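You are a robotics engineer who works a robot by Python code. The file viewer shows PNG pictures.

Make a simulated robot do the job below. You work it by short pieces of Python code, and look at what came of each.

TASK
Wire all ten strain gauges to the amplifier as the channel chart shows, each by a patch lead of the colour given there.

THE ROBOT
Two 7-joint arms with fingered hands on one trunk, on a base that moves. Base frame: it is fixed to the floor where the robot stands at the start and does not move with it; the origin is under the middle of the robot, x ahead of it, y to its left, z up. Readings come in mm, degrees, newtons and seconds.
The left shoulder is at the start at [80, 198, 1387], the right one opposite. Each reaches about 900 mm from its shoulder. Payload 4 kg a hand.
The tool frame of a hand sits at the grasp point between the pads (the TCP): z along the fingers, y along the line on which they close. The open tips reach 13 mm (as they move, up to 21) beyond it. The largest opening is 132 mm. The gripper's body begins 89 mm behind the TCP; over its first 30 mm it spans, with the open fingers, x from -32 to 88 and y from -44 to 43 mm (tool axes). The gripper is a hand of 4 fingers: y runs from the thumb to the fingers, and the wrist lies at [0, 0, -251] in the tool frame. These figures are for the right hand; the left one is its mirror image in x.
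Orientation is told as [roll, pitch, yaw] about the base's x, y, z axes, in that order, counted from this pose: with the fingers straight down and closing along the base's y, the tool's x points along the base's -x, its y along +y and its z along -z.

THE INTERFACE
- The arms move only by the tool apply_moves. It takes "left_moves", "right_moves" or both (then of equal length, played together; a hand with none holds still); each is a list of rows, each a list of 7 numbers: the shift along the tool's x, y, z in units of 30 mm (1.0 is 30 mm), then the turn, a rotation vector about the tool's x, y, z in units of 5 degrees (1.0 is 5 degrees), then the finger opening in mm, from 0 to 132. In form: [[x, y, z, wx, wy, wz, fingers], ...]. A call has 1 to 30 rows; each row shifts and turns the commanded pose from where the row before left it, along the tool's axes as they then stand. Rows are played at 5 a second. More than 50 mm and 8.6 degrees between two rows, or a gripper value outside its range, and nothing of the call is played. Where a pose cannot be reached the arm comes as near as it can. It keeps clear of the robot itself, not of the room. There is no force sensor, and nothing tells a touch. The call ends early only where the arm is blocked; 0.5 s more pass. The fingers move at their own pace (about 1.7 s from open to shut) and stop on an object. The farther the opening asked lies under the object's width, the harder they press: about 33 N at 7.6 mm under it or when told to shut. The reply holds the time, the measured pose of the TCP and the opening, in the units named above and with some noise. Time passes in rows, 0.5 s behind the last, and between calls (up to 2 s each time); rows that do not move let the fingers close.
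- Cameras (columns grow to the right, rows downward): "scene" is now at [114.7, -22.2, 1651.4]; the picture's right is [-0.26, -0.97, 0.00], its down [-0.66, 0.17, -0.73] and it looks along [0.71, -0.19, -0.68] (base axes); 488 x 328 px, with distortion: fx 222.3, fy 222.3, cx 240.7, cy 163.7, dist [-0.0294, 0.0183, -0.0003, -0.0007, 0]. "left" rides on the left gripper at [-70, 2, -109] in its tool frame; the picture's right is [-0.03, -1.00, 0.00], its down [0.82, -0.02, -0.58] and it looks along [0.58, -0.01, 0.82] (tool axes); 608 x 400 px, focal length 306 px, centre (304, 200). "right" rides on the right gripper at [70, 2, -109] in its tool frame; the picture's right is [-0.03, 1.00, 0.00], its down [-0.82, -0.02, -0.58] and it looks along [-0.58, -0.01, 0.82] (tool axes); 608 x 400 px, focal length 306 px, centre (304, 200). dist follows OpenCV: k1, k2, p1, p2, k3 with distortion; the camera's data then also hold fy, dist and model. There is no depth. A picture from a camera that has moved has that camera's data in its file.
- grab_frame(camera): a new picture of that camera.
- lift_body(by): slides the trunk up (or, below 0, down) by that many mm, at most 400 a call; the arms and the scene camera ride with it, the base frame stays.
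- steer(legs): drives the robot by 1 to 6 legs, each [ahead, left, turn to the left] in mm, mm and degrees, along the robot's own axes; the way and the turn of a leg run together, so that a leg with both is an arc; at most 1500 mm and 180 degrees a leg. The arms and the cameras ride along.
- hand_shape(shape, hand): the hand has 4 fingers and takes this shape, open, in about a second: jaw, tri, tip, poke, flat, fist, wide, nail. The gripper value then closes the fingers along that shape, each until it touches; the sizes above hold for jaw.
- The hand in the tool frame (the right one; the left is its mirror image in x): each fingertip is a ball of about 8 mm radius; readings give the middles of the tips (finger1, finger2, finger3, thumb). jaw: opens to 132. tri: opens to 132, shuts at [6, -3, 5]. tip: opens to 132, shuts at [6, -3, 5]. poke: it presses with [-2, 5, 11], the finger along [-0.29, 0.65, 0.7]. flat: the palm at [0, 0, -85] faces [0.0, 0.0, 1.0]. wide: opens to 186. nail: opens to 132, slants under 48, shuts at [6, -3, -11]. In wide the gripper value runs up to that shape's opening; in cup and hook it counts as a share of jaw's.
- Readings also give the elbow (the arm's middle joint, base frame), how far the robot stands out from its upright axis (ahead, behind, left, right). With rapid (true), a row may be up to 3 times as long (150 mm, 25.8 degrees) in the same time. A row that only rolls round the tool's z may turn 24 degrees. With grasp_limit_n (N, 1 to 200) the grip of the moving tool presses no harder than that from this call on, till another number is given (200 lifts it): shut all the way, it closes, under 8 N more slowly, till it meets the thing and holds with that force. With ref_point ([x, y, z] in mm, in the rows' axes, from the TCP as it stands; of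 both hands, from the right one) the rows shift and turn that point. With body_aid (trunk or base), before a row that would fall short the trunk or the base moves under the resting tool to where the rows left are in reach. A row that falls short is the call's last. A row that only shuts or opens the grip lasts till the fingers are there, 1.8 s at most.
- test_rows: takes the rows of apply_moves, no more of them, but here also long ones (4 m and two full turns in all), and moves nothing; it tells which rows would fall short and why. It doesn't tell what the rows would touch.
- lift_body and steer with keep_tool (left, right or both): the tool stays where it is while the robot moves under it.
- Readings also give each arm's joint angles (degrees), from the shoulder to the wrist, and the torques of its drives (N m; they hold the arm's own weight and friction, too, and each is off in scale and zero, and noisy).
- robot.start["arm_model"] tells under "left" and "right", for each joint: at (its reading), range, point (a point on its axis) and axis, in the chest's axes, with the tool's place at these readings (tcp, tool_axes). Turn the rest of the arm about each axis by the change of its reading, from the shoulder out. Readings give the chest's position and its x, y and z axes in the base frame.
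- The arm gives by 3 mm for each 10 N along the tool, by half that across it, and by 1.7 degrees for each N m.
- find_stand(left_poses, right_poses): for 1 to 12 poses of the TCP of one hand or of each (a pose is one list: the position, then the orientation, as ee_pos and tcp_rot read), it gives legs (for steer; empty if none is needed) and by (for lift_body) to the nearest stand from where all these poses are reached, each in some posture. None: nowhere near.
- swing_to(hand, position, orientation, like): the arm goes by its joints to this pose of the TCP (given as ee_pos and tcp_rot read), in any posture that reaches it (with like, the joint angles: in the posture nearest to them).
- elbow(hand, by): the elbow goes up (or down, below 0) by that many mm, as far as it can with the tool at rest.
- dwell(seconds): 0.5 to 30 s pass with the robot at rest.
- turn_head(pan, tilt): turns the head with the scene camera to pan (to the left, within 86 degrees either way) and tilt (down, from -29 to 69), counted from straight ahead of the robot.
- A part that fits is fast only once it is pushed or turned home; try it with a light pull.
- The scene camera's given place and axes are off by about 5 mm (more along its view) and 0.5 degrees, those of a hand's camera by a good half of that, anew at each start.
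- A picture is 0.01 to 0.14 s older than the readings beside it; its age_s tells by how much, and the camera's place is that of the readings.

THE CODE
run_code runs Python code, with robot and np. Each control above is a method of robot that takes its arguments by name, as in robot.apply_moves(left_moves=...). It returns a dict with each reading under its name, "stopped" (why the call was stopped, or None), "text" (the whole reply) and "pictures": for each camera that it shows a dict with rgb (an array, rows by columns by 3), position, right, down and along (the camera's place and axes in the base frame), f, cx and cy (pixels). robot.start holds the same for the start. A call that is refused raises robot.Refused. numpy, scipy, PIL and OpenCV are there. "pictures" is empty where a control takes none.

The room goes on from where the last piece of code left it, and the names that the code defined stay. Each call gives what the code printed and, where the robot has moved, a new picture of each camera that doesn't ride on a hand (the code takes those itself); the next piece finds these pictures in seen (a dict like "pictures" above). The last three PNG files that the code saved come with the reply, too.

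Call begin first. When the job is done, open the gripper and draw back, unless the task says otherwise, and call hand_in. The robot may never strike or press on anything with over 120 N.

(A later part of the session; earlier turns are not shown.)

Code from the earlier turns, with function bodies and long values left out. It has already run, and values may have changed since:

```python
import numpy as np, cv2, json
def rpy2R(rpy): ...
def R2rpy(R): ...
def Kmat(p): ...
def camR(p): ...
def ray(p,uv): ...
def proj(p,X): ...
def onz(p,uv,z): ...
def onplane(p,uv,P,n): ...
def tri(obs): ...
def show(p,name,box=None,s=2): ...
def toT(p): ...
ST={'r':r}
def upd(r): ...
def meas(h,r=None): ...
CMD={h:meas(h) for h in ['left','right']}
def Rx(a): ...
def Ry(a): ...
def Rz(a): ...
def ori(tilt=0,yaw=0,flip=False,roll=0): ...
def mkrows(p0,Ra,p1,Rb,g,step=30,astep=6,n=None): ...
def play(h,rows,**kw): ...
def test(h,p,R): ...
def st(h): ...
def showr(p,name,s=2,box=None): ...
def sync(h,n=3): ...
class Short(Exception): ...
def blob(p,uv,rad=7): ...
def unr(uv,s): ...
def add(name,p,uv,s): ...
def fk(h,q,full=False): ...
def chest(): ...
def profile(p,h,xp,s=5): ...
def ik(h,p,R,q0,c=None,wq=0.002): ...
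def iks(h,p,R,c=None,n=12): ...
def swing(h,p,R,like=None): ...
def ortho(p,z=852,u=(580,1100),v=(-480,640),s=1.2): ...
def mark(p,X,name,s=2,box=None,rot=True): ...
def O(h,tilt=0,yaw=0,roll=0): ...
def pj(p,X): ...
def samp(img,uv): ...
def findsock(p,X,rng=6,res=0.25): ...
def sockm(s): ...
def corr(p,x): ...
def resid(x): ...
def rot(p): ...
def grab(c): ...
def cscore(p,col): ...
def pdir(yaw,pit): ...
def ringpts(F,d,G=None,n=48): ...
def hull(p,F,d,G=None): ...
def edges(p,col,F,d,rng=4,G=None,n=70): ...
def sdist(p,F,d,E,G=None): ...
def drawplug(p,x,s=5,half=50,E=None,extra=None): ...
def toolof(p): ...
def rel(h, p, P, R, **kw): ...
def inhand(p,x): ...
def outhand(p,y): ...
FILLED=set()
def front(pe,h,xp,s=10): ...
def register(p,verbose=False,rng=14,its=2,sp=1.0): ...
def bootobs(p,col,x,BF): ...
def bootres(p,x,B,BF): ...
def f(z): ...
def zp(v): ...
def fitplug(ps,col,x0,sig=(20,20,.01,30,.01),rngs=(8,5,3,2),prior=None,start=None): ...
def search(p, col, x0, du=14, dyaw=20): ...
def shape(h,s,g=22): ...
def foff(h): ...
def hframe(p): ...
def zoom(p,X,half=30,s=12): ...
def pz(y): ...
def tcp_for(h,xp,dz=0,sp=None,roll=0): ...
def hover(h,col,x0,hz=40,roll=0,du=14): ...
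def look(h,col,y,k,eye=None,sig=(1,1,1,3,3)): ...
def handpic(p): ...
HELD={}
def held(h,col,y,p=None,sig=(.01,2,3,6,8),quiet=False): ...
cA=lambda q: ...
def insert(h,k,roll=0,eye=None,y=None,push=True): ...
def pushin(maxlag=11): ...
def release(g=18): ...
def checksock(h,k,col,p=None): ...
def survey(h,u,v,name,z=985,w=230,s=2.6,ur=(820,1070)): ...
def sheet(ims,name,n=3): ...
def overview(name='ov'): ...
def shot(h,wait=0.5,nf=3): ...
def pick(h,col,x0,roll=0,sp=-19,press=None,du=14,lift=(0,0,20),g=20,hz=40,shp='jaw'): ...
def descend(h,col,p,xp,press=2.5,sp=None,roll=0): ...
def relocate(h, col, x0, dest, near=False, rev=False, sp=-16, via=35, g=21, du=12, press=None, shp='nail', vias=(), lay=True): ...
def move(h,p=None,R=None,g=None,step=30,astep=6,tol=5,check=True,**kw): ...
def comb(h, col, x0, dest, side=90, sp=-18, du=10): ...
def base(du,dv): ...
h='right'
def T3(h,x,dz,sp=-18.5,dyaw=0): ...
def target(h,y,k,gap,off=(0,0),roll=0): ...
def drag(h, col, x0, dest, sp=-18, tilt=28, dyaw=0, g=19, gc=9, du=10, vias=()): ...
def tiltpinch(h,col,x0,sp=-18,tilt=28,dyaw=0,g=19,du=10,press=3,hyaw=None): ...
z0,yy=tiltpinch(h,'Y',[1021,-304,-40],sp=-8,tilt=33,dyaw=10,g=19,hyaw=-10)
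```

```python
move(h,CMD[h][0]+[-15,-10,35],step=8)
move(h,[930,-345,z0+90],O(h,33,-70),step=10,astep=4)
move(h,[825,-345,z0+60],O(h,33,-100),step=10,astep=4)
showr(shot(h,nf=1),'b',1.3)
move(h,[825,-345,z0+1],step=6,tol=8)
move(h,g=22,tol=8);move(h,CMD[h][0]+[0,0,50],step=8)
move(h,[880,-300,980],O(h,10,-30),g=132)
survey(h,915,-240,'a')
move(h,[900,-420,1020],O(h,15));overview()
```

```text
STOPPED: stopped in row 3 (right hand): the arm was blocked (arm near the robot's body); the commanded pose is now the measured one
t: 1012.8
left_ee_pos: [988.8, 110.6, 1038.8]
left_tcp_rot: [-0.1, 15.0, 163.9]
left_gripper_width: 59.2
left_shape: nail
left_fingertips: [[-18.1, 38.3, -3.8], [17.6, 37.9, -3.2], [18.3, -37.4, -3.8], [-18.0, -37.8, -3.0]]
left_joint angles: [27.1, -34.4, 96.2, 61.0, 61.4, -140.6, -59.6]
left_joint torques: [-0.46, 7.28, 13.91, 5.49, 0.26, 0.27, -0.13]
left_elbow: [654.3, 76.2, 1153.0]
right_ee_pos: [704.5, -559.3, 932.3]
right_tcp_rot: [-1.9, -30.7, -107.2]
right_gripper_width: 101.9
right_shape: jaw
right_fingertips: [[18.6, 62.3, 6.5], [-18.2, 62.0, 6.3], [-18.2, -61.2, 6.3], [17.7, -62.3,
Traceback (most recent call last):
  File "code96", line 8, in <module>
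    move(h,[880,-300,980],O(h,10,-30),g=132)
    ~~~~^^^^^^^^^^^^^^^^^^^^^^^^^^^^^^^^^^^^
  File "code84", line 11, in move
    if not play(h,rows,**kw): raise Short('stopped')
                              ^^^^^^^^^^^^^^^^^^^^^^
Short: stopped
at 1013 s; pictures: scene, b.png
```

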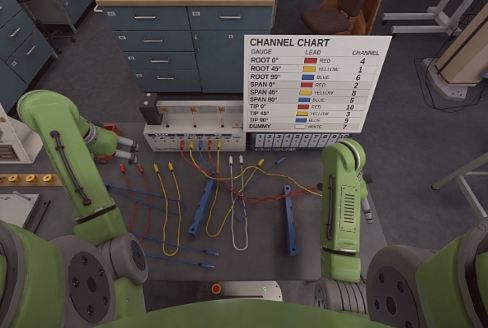

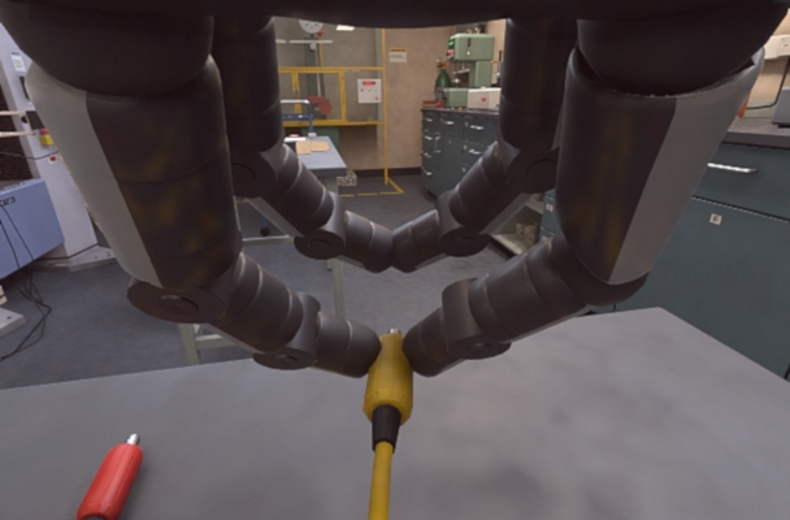

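```python
import inspect
print(st('right')); print(st('left')); print(chest()); print(FILLED)
```

```text
right p [ 831.85 -342.28  932.3 ] err [0. 0. 0.] aerr [0. 0. 0.] w 101.9 q [7.8, -41.2, 69.2, 82.4, 18.0, -134.4, 33.7]
None
left p [ 919.48  380.15 1038.8 ] err [-0.87  0.48 -0.1 ] aerr [ 0. -0. -0.] w 59.2 q [27.1, -34.4, 96.2, 61.0, 61.4, -140.6, -59.6]
None
(array([ 467.95,   24.05, 1334.  ]), array([[ 1., -0.,  0.],
       [ 0.,  1.,  0.],
       [-0., -0.,  1.]]))
{'g7', 'g5', 'g6', 'g4', 'g8'}
at 1013 s; pictures: none, as the robot has not moved
```

```python
h='right'
sync(h,1)
move(h,CMD[h][0]+[55,0,15],step=15)
st(h)
move(h,[915,-300,985],O(h,10,-30),step=20)
st(h)
p=survey(h,915,-250,'sv',ur=(780,1070))
```

```text
right p [ 886.61 -340.55  946.6 ] err [ 0.13  1.08 -0.45] aerr [ 0.13  0.05 -0.03] w 131.2 q [6.6, -29.5, 70.7, 69.4, 19.0, -136.0, 35.6]
right p [ 914.86 -300.98  985.2 ] err [-0.09 -0.64  0.13] aerr [-0.03 -0.06  0.18] w 131.2 q [17.7, -30.9, 79.2, 71.5, 53.0, -141.7, -23.7]
at 1019 s; pictures: scene, sv.png
```

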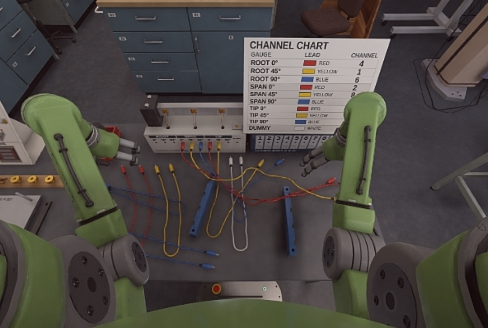

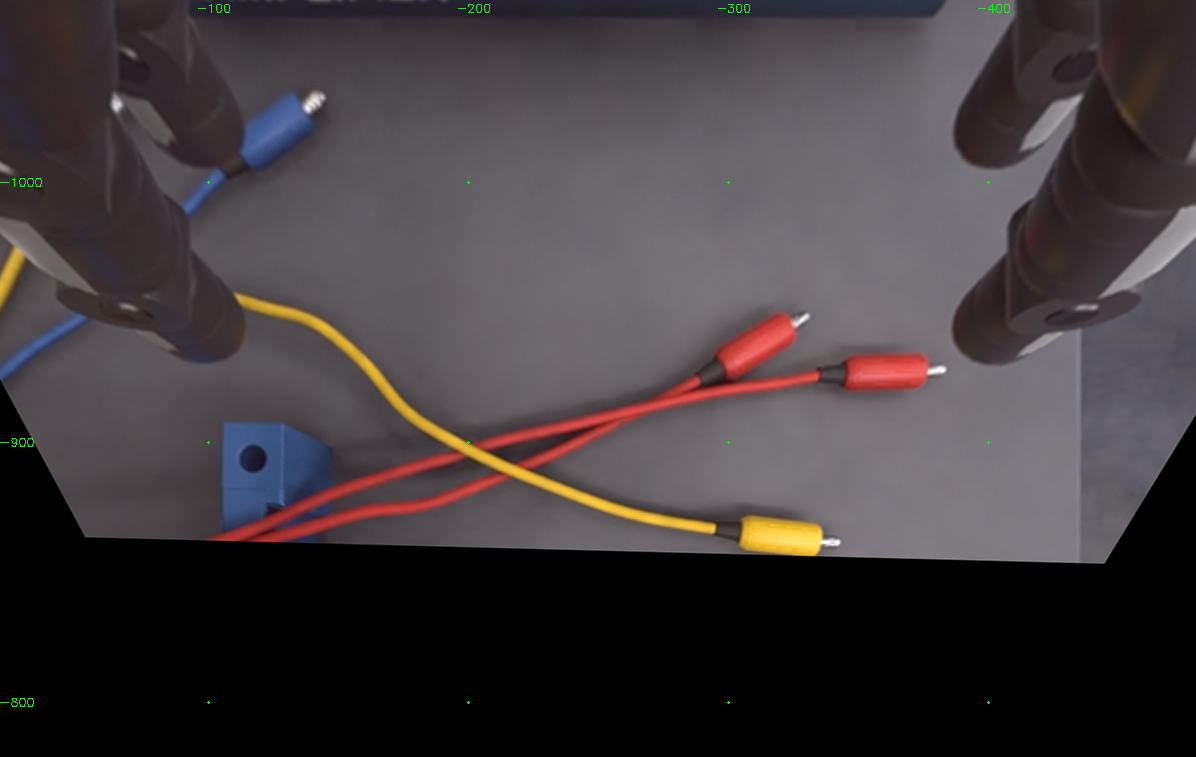

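```python
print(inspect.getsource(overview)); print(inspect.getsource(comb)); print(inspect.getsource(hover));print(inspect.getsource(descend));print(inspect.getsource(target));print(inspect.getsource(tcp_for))
p=survey(h,880,-100,'sv',z=1020,ur=(760,1070),w=290,s=2.0)
overview('ov')
```

```text
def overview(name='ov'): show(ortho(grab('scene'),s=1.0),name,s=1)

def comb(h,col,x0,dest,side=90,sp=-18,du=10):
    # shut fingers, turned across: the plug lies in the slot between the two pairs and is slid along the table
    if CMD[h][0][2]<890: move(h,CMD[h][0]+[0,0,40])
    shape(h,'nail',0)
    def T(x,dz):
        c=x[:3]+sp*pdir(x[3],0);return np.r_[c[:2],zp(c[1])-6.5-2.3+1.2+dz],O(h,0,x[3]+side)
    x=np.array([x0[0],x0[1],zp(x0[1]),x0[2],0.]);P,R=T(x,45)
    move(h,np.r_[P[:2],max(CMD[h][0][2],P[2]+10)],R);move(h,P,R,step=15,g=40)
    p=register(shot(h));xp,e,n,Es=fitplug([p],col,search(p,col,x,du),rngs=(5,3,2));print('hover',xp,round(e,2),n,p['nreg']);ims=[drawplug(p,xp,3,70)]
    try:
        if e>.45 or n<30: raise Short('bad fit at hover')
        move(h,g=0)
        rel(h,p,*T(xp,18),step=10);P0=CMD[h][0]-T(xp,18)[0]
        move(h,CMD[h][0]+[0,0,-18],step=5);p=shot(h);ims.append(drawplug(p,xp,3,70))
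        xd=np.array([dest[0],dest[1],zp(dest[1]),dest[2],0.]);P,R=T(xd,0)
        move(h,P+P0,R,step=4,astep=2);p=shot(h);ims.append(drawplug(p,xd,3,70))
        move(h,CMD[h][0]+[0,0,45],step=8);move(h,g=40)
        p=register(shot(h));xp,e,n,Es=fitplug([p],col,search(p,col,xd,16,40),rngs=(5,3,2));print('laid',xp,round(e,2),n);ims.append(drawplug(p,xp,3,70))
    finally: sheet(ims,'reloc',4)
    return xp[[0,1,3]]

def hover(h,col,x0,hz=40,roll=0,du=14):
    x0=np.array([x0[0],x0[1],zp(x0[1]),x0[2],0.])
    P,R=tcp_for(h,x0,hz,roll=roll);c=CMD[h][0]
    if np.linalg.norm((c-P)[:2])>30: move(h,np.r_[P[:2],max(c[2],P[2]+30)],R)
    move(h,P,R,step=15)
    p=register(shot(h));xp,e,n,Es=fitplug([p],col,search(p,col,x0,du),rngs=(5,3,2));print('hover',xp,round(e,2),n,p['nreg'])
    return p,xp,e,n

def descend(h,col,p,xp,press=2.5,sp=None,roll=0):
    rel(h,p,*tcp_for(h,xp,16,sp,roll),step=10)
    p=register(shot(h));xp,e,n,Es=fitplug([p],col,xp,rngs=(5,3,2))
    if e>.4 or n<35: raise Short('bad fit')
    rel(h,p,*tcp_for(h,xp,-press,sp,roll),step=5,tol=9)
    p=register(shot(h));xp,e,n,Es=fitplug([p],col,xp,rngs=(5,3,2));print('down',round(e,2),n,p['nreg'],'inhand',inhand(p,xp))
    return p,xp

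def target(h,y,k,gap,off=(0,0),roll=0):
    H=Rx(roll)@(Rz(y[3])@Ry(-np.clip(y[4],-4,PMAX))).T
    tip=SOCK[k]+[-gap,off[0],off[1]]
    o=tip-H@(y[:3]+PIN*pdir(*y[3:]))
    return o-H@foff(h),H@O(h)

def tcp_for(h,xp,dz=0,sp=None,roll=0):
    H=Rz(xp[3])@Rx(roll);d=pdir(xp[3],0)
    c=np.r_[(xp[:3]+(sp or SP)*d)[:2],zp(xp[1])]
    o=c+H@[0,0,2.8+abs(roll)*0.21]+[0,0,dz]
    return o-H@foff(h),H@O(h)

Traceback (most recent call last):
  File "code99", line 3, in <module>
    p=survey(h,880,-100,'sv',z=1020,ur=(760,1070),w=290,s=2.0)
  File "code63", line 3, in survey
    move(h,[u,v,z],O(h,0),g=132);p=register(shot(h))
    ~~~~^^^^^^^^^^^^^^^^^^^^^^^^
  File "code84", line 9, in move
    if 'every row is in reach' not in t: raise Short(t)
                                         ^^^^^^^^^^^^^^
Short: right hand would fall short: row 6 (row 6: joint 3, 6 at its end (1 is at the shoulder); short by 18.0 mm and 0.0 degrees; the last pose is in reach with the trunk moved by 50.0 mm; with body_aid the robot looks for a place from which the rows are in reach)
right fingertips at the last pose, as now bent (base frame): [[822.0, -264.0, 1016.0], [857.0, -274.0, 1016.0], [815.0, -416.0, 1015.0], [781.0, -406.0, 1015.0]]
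at 1019 s; pictures: scene
```

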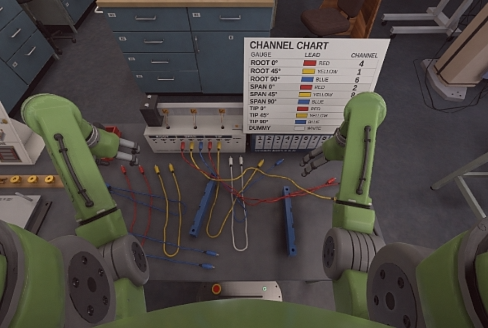

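```python
move(h,[880,-30,990],O(h,10),g=132);p=register(shot(h))
show(ortho(p,858,(780,1070),(-300,240),2.2),'sv',s=1)
overview('ov')
```

```text
at 1022 s; pictures: scene, sv.png, ov.png
```

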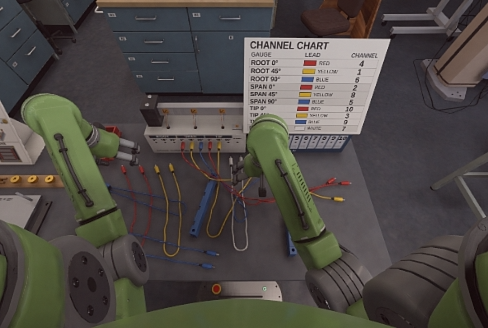

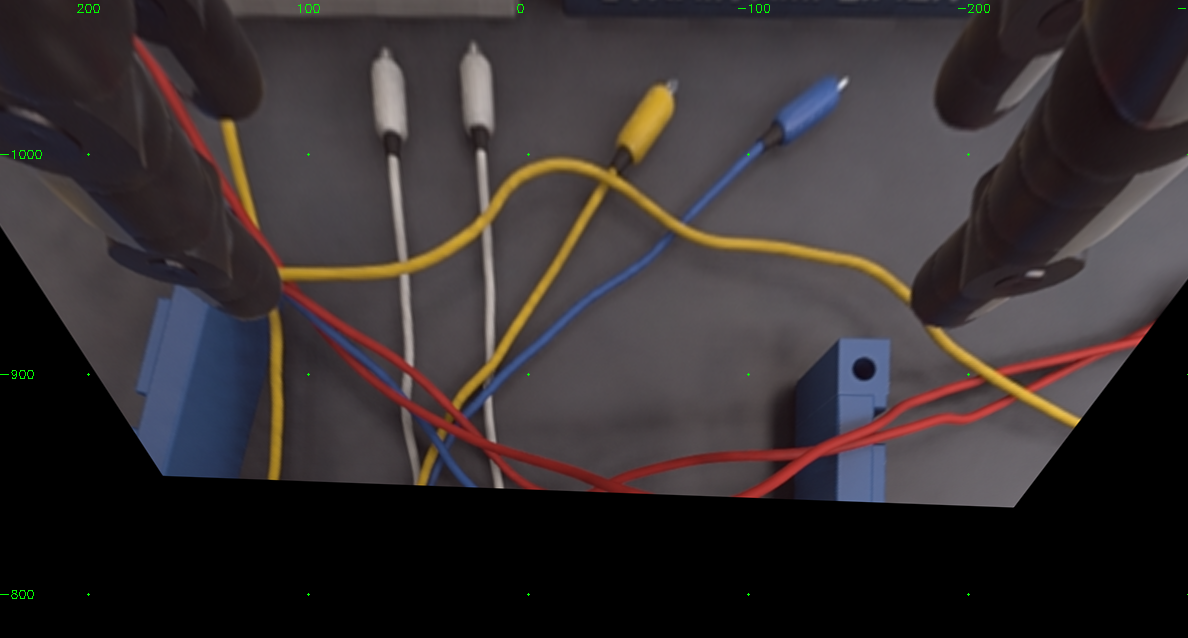

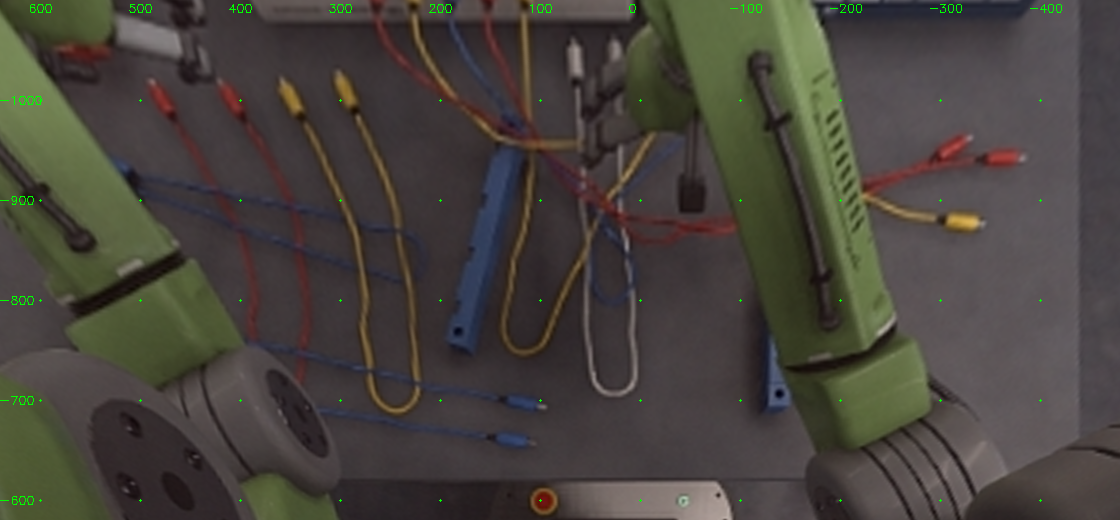

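```python
pA=p
move(h,[1000,-50,1010],O(h,0),g=132);pB=register(shot(h));print(pB['nreg'],pB['position'],pA['position'])
ims=[]
for z in (858,873,888):
    ims.append(np.vstack([ortho(pA,z,(900,1060),(-200,130),1.8),ortho(pB,z,(900,1060),(-200,130),1.8)]))
print([i.shape for i in ims])
from PIL import Image
Image.fromarray(np.hstack(ims).astype(np.uint8)).save('cmp.png')
```

```text
61 [ 935.62  -48.81 1119.21] [ 798.    -25.92 1085.87]
[(576, 594, 3), (576, 594, 3), (576, 594, 3)]
at 1025 s; pictures: scene, cmp.png
```

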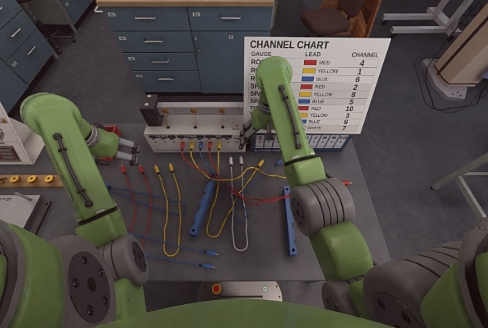

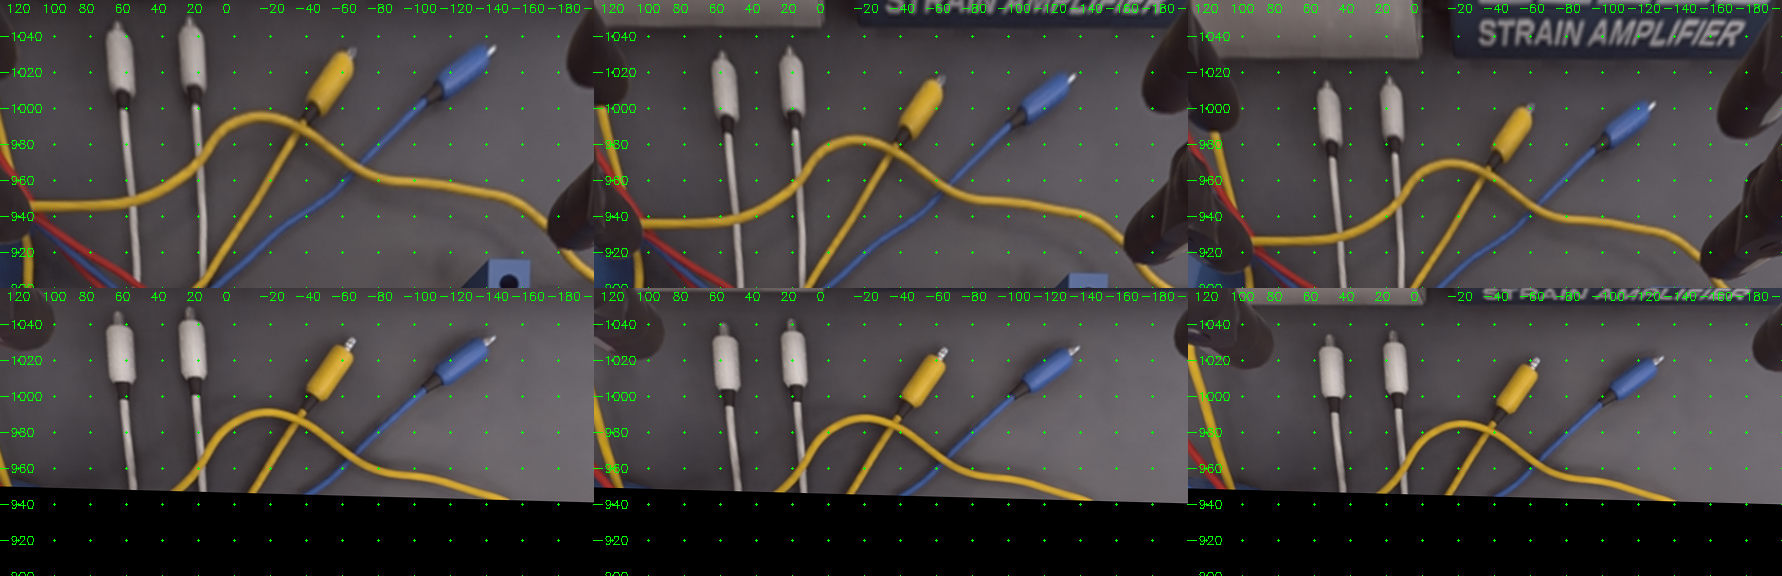

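```python
shape(h,'jaw',0)
move(h,[1020,-12,915],O(h,0),g=0,step=15)
p=register(shot(h));ims=[p['rgb']]
print(hframe(p)[0],np.array(ST['r'][h+'_fingertips']))
move(h,[1022,-12,880],step=8)
p=register(shot(h));ims.append(p['rgb']);print(hframe(p)[0],CMD[h][0],foff(h))
sheet(ims,'a',2)
```

```text
[1038.15  -13.03  910.52] [[ 17.7   4.    5.3]
 [-18.1   5.1   4.9]
 [-18.   -4.2   4.8]
 [ 17.9  -4.3   4.5]]
[1040.27  -12.46  875.69] [1022.  -12.  880.] [18.  0. -5.]
at 1035 s; pictures: scene, a.png
```

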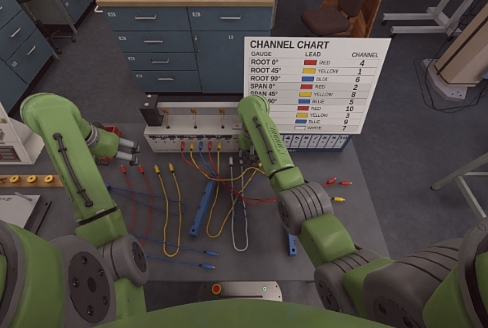

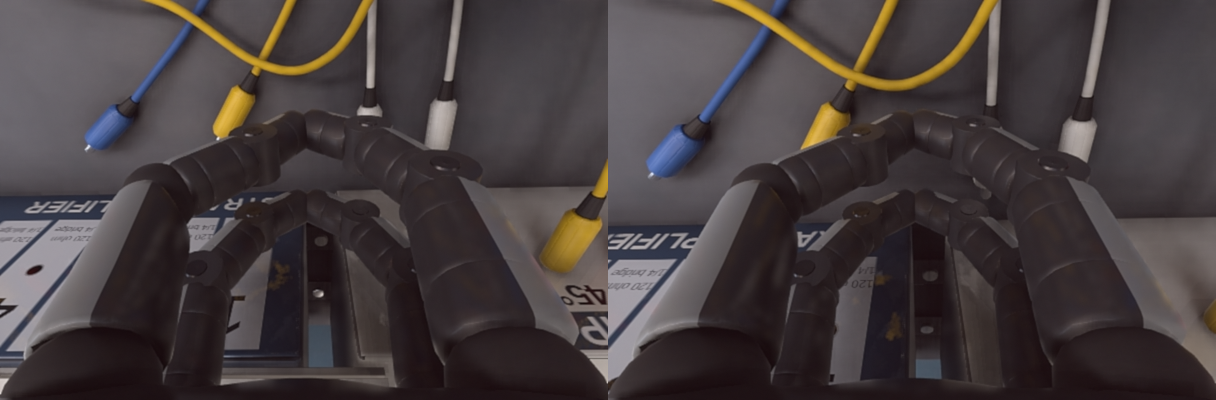

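```python
move(h,[1022,-12,867.5],step=4)
ims=[shot(h)['rgb']]
move(h,[990,-8,868.5],step=5)
move(h,[962,-4,869.5],step=5)
ims.append(shot(h)['rgb'])
move(h,[968,-4,872],step=4)
move(h,[968,-4,910],step=8)
p=survey(h,915,-50,'sv',ur=(850,1070))
sheet(ims,'a',2)
```

```text
at 1045 s; pictures: scene, sv.png, a.png
```

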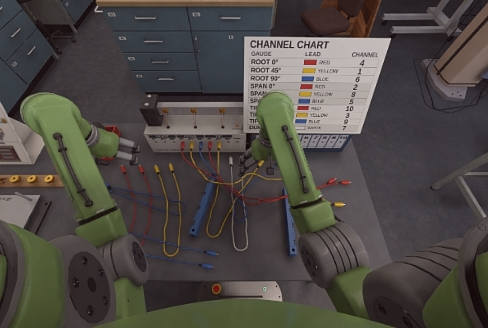

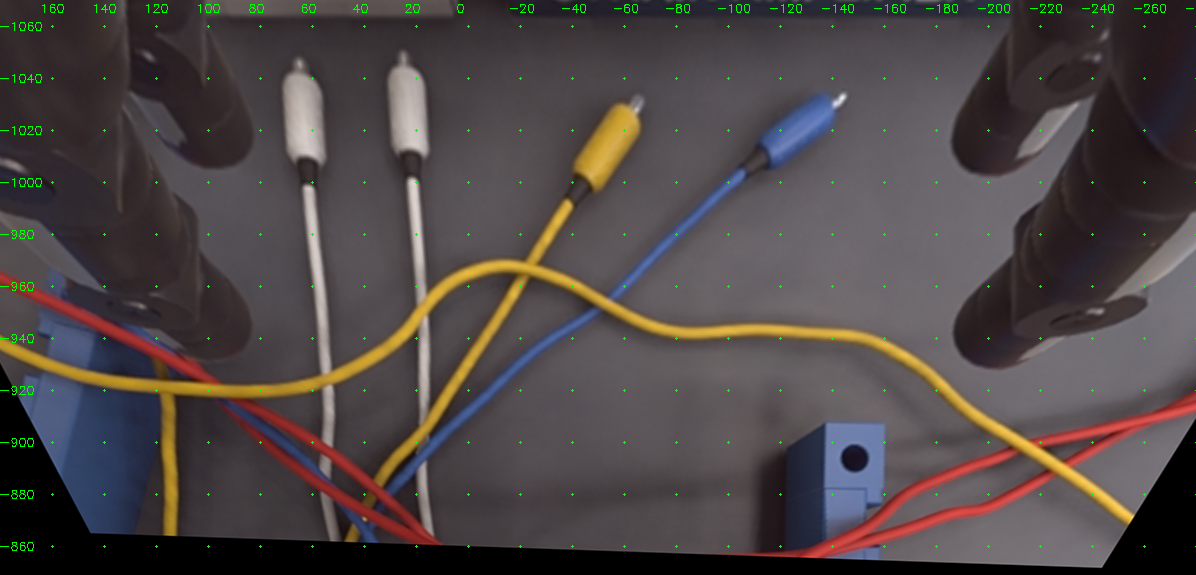

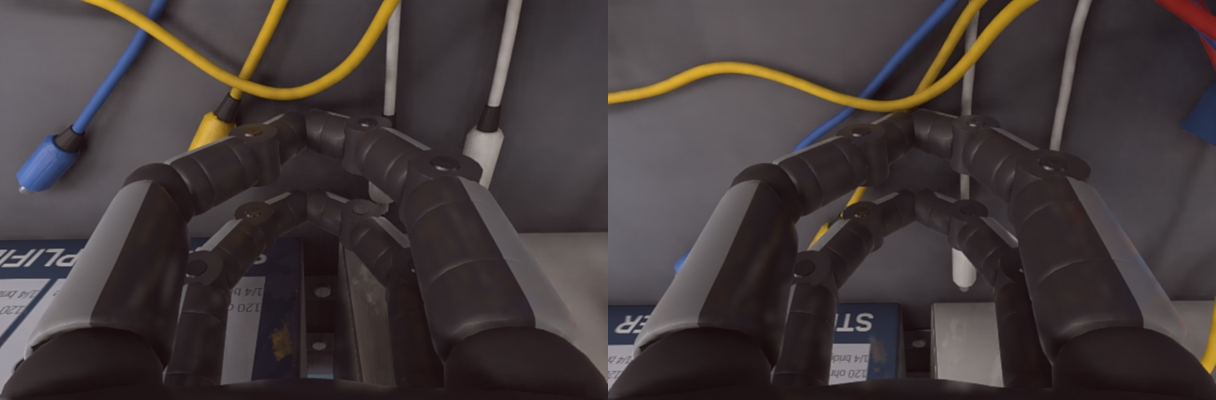

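```python
def reloc(h,col,x0,dest,dyaw=0,sp=-19,via=35,g=21,du=12,press=4.5,vias=(),near=False,lay=True):
    def T(x,dz,dy):
        c=x[:3]+sp*pdir(x[3],0)
        return tcp_for(h,np.r_[c,x[3]+dy,0],dz,36 if near else 1e-6)
    if CMD[h][0][2]<890: move(h,CMD[h][0]+[0,0,40])
    shape(h,'nail',g)
    x=np.array([x0[0],x0[1],zp(x0[1]),x0[2],0.]);P,R=T(x,50,dyaw)
    move(h,np.r_[P[:2],max(CMD[h][0][2],P[2]+10)],R);move(h,P,R,step=15)
    p=register(shot(h));xp,e,n,Es=fitplug([p],col,search(p,col,x,du),rngs=(5,3,2));print('hover',xp,round(e,2),n,p['nreg']);ims=[drawplug(p,xp,3,70)]
    try:
        if e>.45 or n<30: raise Short('bad fit at hover')
        hy=x[3]+dyaw if dyaw else None
        rel(h,p,*T(xp,18,hy-xp[3] if dyaw else 0),step=10)
        p=register(shot(h));xp,e,n,Es=fitplug([p],col,xp,rngs=(5,3,2));ims.append(drawplug(p,xp,3,70))
        if e>.6 or n<25: raise Short('bad fit low')
        rel(h,p,*T(xp,-press,hy-xp[3] if dyaw else 0),step=5,tol=9);z0=CMD[h][0][2]
        p=register(shot(h));xp=fitplug([p],col,xp,rngs=(5,3,2))[0];y=inhand(p,xp);print('down',y)
        move(h,g=0,grasp_limit_n=200,tol=10)
        move(h,CMD[h][0]+[0,0,3.5],step=2,tol=9);upd(robot.dwell(seconds=.6))
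        move(h,CMD[h][0]+[0,0,10.5],step=4,tol=8)
        y[1:3]=0,-1.5;y[3]*=.3
        p,xp,y,e,n=held(h,col,y,sig=(1,2,2,8,8));ims.append(drawplug(p,xp,3,70))
        if y[2]<-5.2: raise Short('poor seat')
        move(h,CMD[h][0]+[0,0,via-14],step=8)
        for w in vias: move(h,*w,step=15)
        xd=np.array([dest[0],dest[1],0,dest[2],0.]);P,R=T(xd,0,0);P[2]=z0+press+.0016*(dest[1]-x0[1])
        move(h,P+[0,0,via-press],R,step=12,astep=5)
        p,xp,y,e,n=held(h,col,y,sig=(1,2,2,6,8));ims.append(drawplug(p,xp,3,70))
        move(h,P,R,step=6,tol=8)
        move(h,g=g,tol=8)
        move(h,P+[0,0,45],step=8)
        p=register(shot(h));xd[2]=zp(xd[1]);xp,e,n,Es=fitplug([p],col,search(p,col,xd,16,40),rngs=(5,3,2));print('laid',xp,round(e,2),n);ims.append(drawplug(p,xp,3,70))
    finally: sheet(ims,'reloc',5)
    return xp[[0,1,3]]
xB1=reloc('right','B',[1027,-137,-52],[990,-250,-58],dyaw=15,sp=-20,g=23,via=28,vias=[([975,-150,CMD['right'][0][2]*0+872],O('right',0,-45))])
p=survey(h,915,-200,'sv',ur=(850,1070))
```

```text
hover [1027.66 -137.06  858.13  -53.01   -0.  ] 0.08 61 45
down [ 19.08  -5.03  -0.01 -15.8    0.14]
held [20.62  0.67  0.26  0.95 -0.25] 0.14 39
held [20.51  0.67  0.37  0.54 -0.53] 0.12 41
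laid [ 986.7  -249.16  857.95  -64.31   -0.  ] 0.25 60
at 1073 s; pictures: scene, reloc.png, sv.png
```

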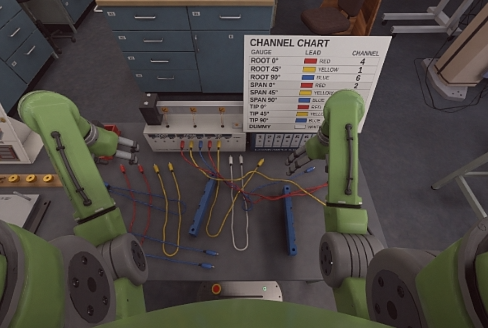

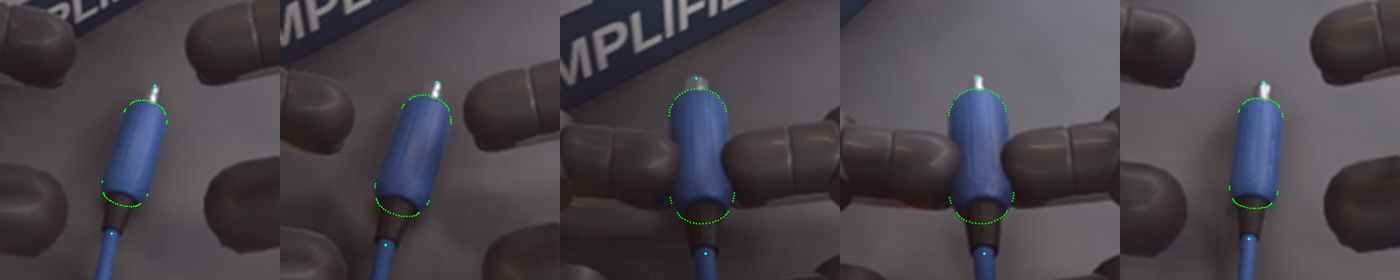

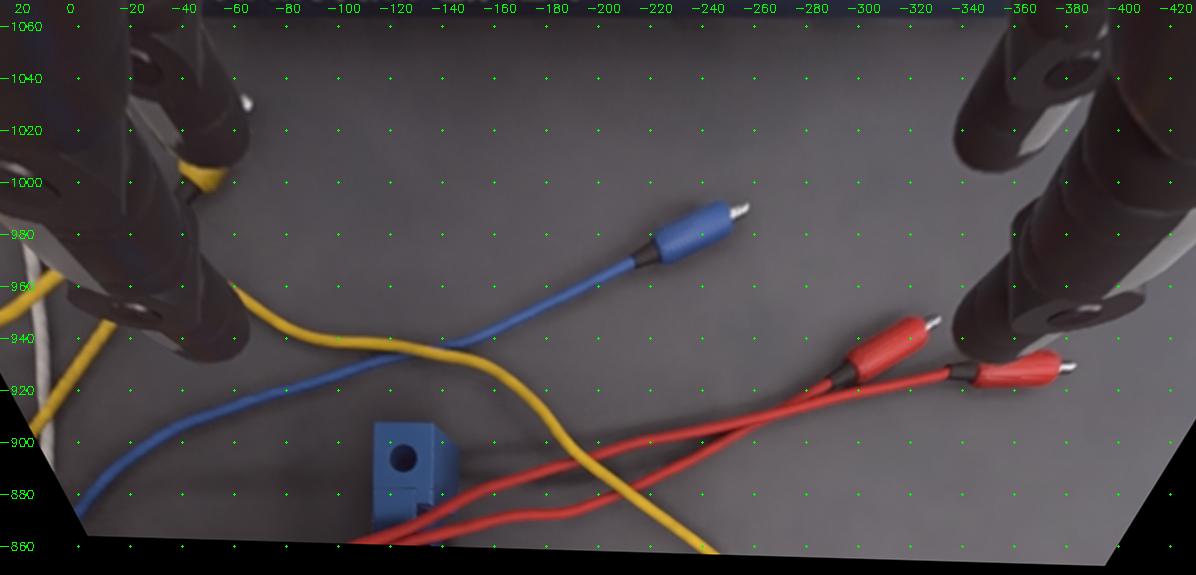

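```python
def pick(h,col,x0,hyaw=None,sp=-19,press=4.5,du=14,lift=(0,0,20),g=21,hz=40,dy=20,emax=.4):
    def T(x,dz):
        c=x[:3]+sp*pdir(x[3],0)
        return tcp_for(h,np.r_[c,x[3] if hyaw is None else hyaw,0],dz,1e-6)
    if CMD[h][0][2]<890: move(h,CMD[h][0]+[0,0,40])
    shape(h,'nail',g)
    x=np.array([x0[0],x0[1],zp(x0[1]),x0[2],0.]);P,R=T(x,hz);c=CMD[h][0]
    if np.linalg.norm((c-P)[:2])>30: move(h,np.r_[P[:2],max(c[2],P[2]+30)],R)
    move(h,P,R,step=15)
    p=register(shot(h));xp,e,n,Es=fitplug([p],col,search(p,col,x,du,dy),rngs=(5,3,2));print('hover',xp,round(e,2),n,p['nreg']);ims=[drawplug(p,xp,3,55)]
    try:
        if e>emax or n<33: raise Short('bad fit at hover')
        rel(h,p,*T(xp,16),step=10)
        p=register(shot(h));xp,e,n,Es=fitplug([p],col,xp,rngs=(5,3,2))
        if e>emax+.05 or n<30: ims.append(drawplug(p,xp,3,55));raise Short('bad fit')
        rel(h,p,*T(xp,-press),step=5,tol=9)
        p=register(shot(h));xp,e,n,Es=fitplug([p],col,xp,rngs=(5,3,2));y0=inhand(p,xp);print('down',round(e,2),n,p['nreg'],y0);ims.append(drawplug(p,xp,3,55))
        xt=y0[0];nr=p['nreg']
        if abs(y0[3])>4:  # the plug will swing into line about the pinch
            xt=y0[0]/np.cos(np.radians(y0[3]));nr=0;y0[0]=xt;y0[3]*=.1
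        move(h,g=0,grasp_limit_n=200,tol=10)
        move(h,CMD[h][0]+[0,0,3.5],step=2,tol=9);upd(robot.dwell(seconds=.6))
        move(h,CMD[h][0]+[0,0,7],step=3.5,tol=8)
        y0[2]=-1;y0[1]=0
        p,xp,y,e,n=held(h,col,y0,quiet=True);ims.append(drawplug(p,xp,3,55))
        move(h,CMD[h][0]+lift,step=7)
        p,xp,y,e,n=held(h,col,y);ims.append(drawplug(p,xp,3,55))
        yf=fitplug([handpic(p)],col,y,sig=(5,5,5,5,5),rngs=(3,2))[0]
        print('free fit',yf)
        xf=yf[0]+(0.8 if h=='left' else 0);w=.7 if nr>=8 else .4
        y[0]=w*xt+(1-w)*xf;y[2]-=y[0]-xt
        p,xp,y,e,n=held(h,col,y,p)
        HELD[h]=(col,y);print('seat',round(pz(y),1))
        if abs(pz(y))>3.2: raise Short('poor seat')
    finally: sheet(ims,'pick',4)
    return y
y=pick('right','Y',[1024,-63,-31],hyaw=-29)
showr(shot('right'),'a',1.5)
```

```text
hover [1024.54  -60.83  858.25  -34.7    -0.  ] 0.05 60 50
down 0.16 56 25 [21.18  0.98 -1.7  -4.67  0.03]
Traceback (most recent call last):
  File "code106", line 38, in <module>
    y=pick('right','Y',[1024,-63,-31],hyaw=-29)
  File "code106", line 26, in pick
    p,xp,y,e,n=held(h,col,y0,quiet=True);ims.append(drawplug(p,xp,3,55))
               ~~~~^^^^^^^^^^^^^^^^^^^^^
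  File "code57", line 7, in held
    showr(p,'err',2);raise Short('plug not seen in hand')
                     ^^^^^^^^^^^^^^^^^^^^^^^^^^^^^^^^^^^^
Short: plug not seen in hand
at 1089 s; pictures: scene, err.png, pick.png
```

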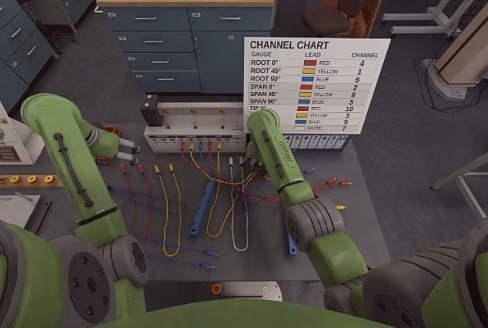

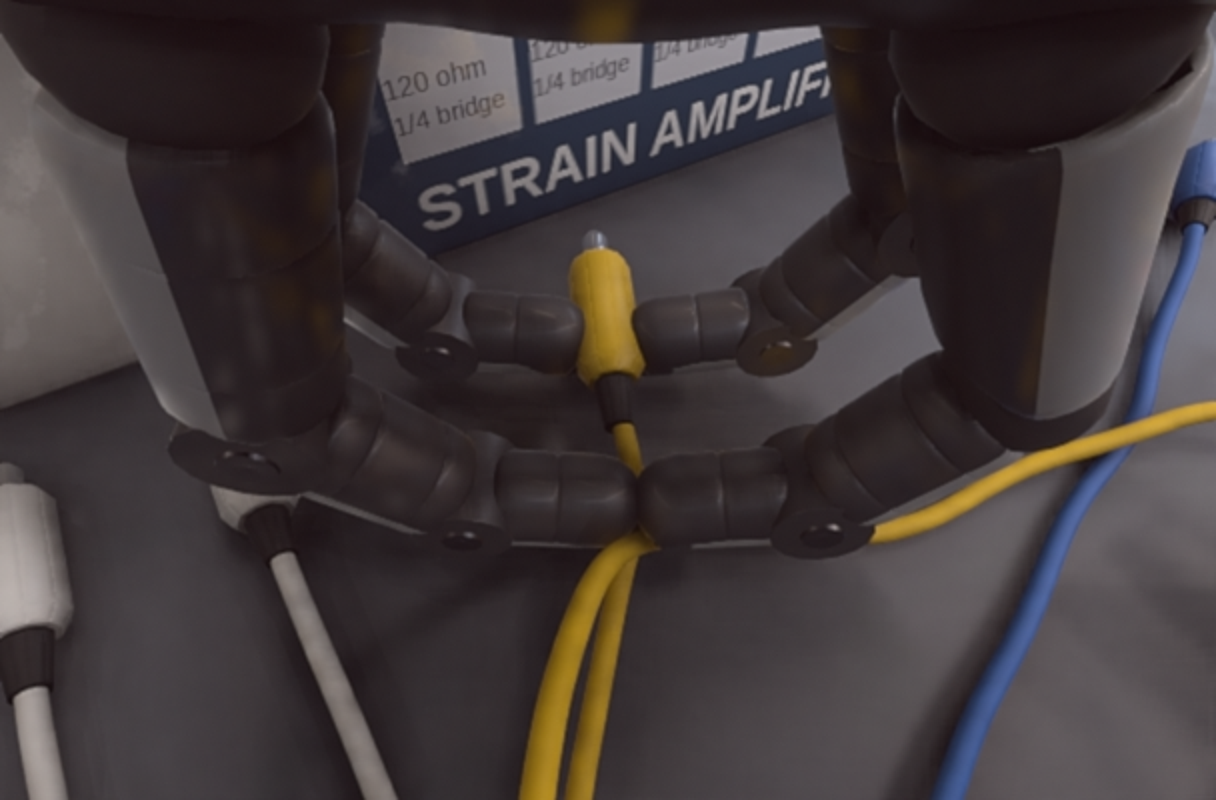

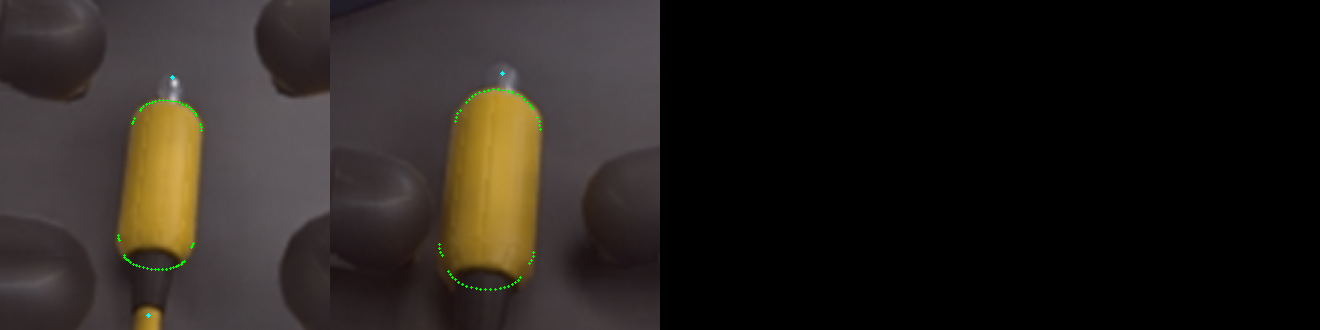

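```python
h='right'
p=register(shot(h))
for y0 in ([21,1,-1,6,0],[21,1,-3,6,0],[21,2,1,6,0]):
    y,e,n,Es=fitplug([handpic(p)],'Y',np.array(y0,float),sig=(1,3,3,8,8),rngs=(8,5,3,2));print(y,e,n,pz(y))
move(h,CMD[h][0]+[0,0,14],step=5)
p=register(shot(h))
y,e,n,Es=fitplug([handpic(p)],'Y',y,sig=(1,3,3,8,8),rngs=(8,5,3,2));print(y,e,n,pz(y))
showr(p,'a',2);sheet([drawplug(p,outhand(p,y),3,55)],'b',1)
```

```text
[17.87  0.69  5.14  4.57  6.56] 0.159917469800795 45 3.087135012738382
[17.81  0.7   5.18  4.56  6.49] 0.17186510605363298 45 3.1537899215008256
[17.78  0.7   5.2   4.6   6.43] 0.17573380627605156 46 3.1989030179896822
[17.38  0.65  5.45  4.18  5.01] 0.125213207655674 44 3.9209928205395252
at 1091 s; pictures: scene, a.png, b.png
```

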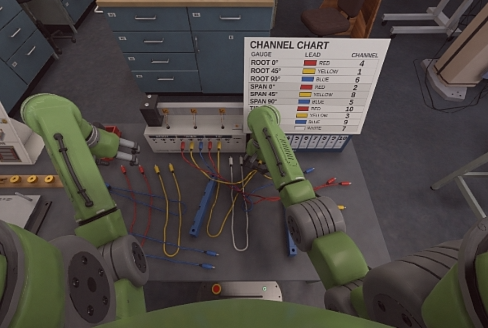

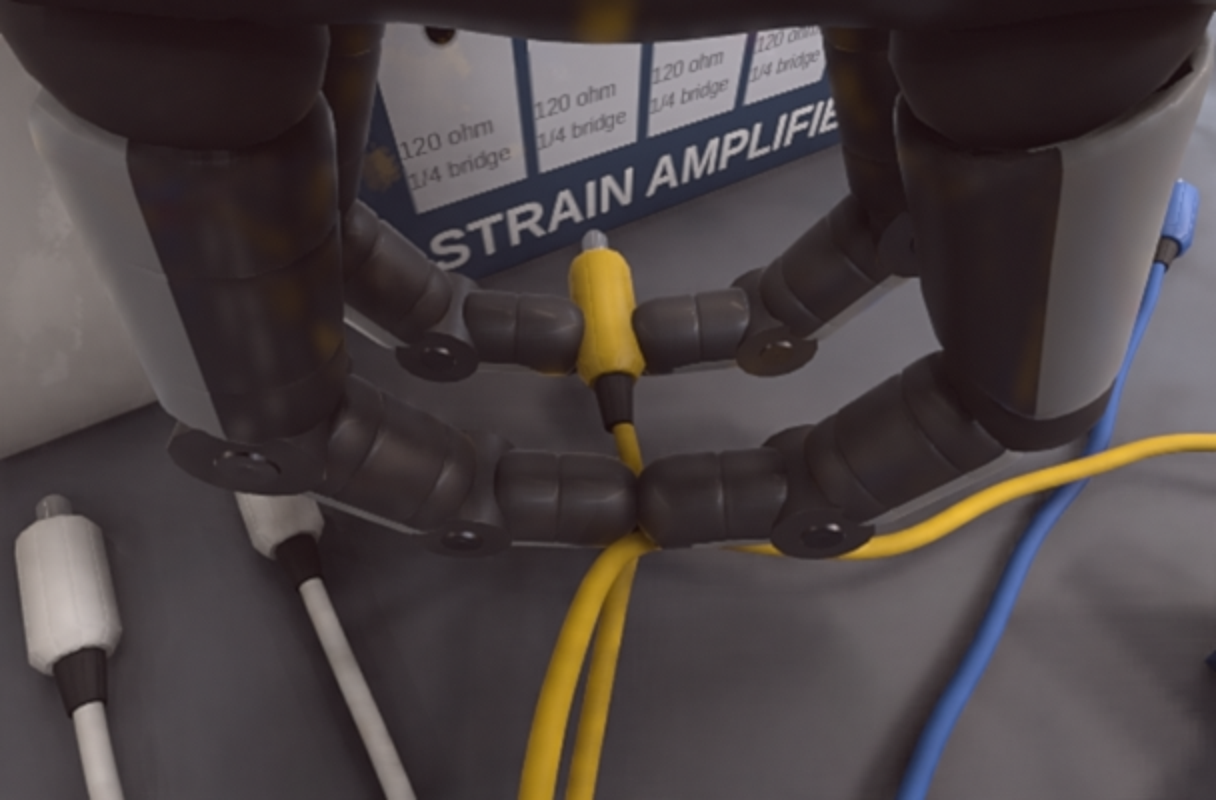

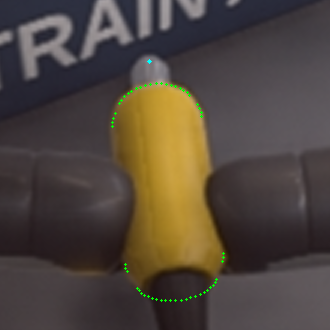

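```python
xd=np.array([1040,-75,zp(-75),-22,0.])
P,R=tcp_for(h,xd,0,-19)
print(P,CMD[h][0])
move(h,P+[0,0,20],R,step=5,astep=2)
ims=[shot(h)['rgb'][::-1,::-1]]
move(h,P+[0,0,0.5],R,step=5,tol=8)
move(h,g=22,tol=8)
move(h,CMD[h][0]+[0,0,45],step=8)
ims.append(shot(h)['rgb'][::-1,::-1])
sheet(ims,'a',2)
p=survey(h,915,-50,'sv',ur=(850,1070))
```

```text
[1005.69  -61.14  850.03] [992.78 -41.22 870.46]
at 1100 s; pictures: scene, a.png, sv.png
```

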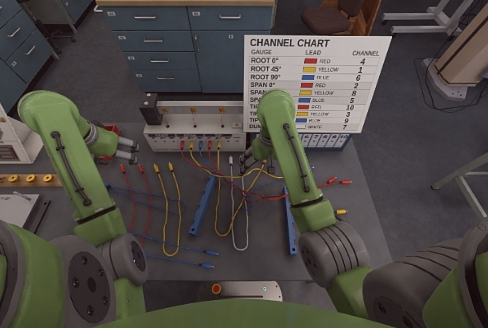

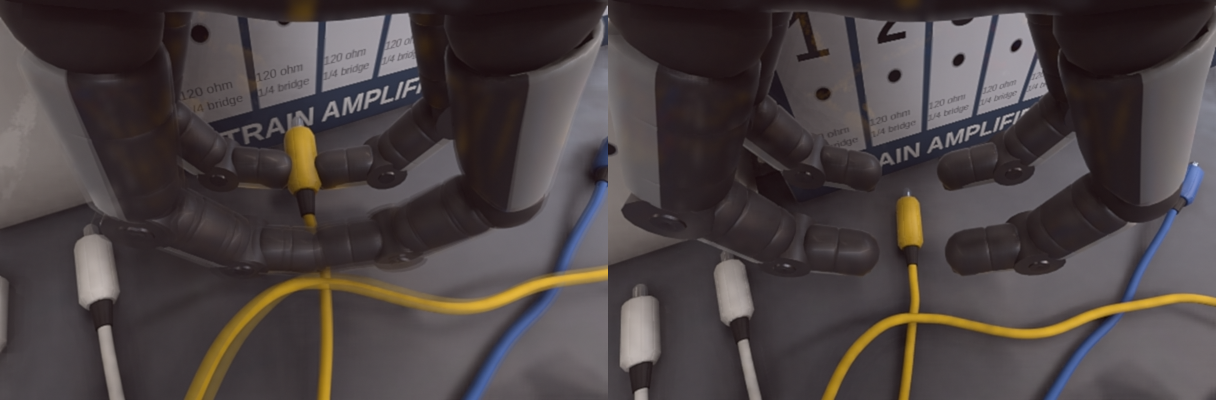

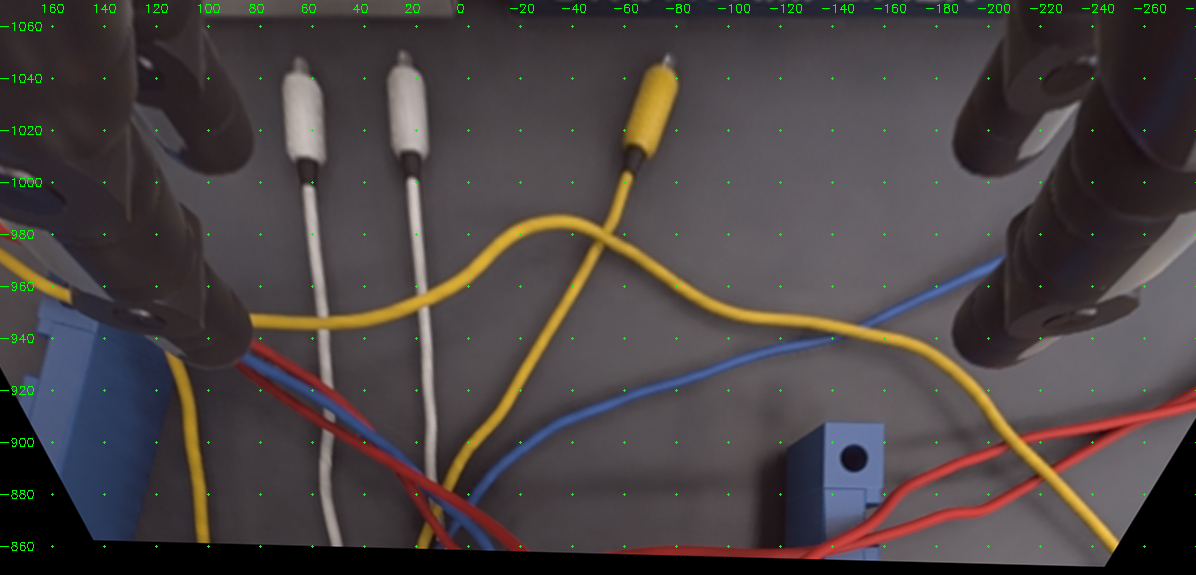

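```python
shape(h,'jaw',0)
move(h,[1020,-32,915],O(h,0),g=0,step=20)
move(h,[1020,-32,867.5],step=8)
move(h,[985,-22,868.5],step=6)
move(h,[940,-14,869.5],step=6)
upd(robot.dwell(seconds=.6))
move(h,[952,-14,870],step=3)
move(h,[956,-14,910],step=8)
p=survey(h,915,-50,'sv',ur=(850,1070))
```

```text
at 1119 s; pictures: scene, sv.png
```

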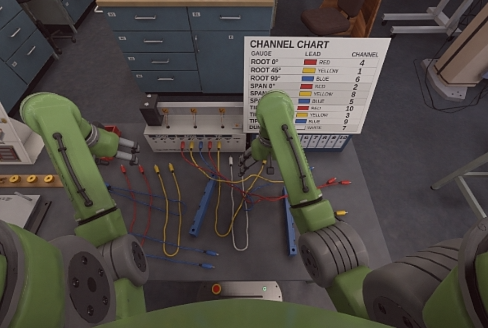

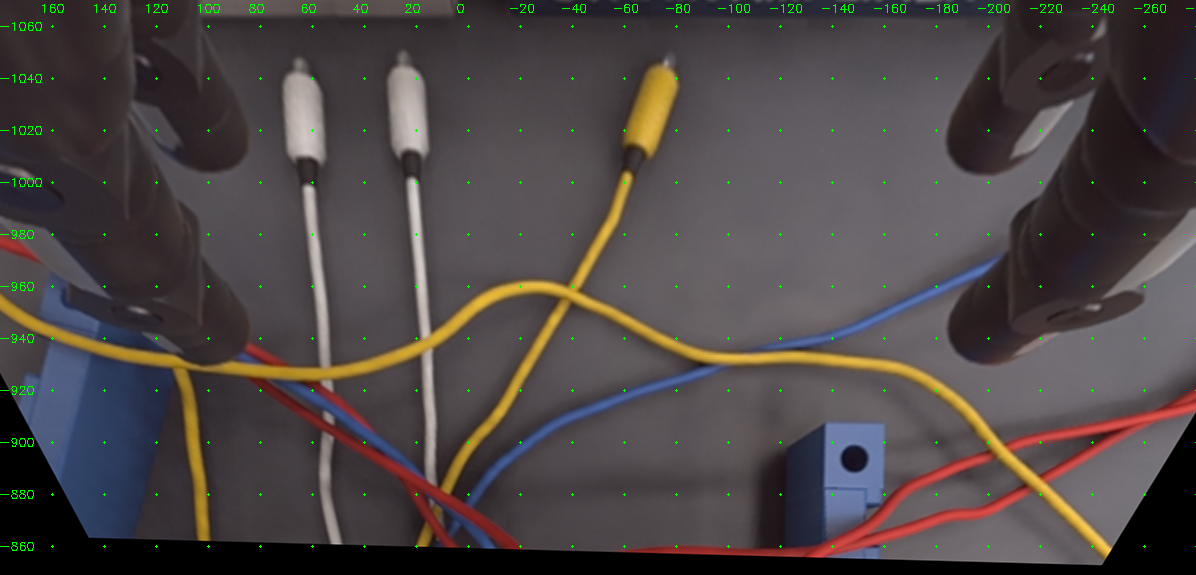

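```python
y=pick('right','Y',[1042,-76,-21])
showr(shot('right'),'a',1.5)
```

```text
hover [1039.45  -74.79  858.23  -20.19   -0.  ] 0.16 60 37
down 0.17 59 26 [19.05 -1.19 -0.1  -0.03  0.02]
held [19.05  0.15  0.63  1.89  1.99] 0.16 43
free fit [18.06  0.18  1.26  1.85 -1.03]
held [18.75  0.16  0.79  1.88  0.9 ] 0.17 42
seat 0.5
at 1136 s; pictures: scene, pick.png, a.png
```

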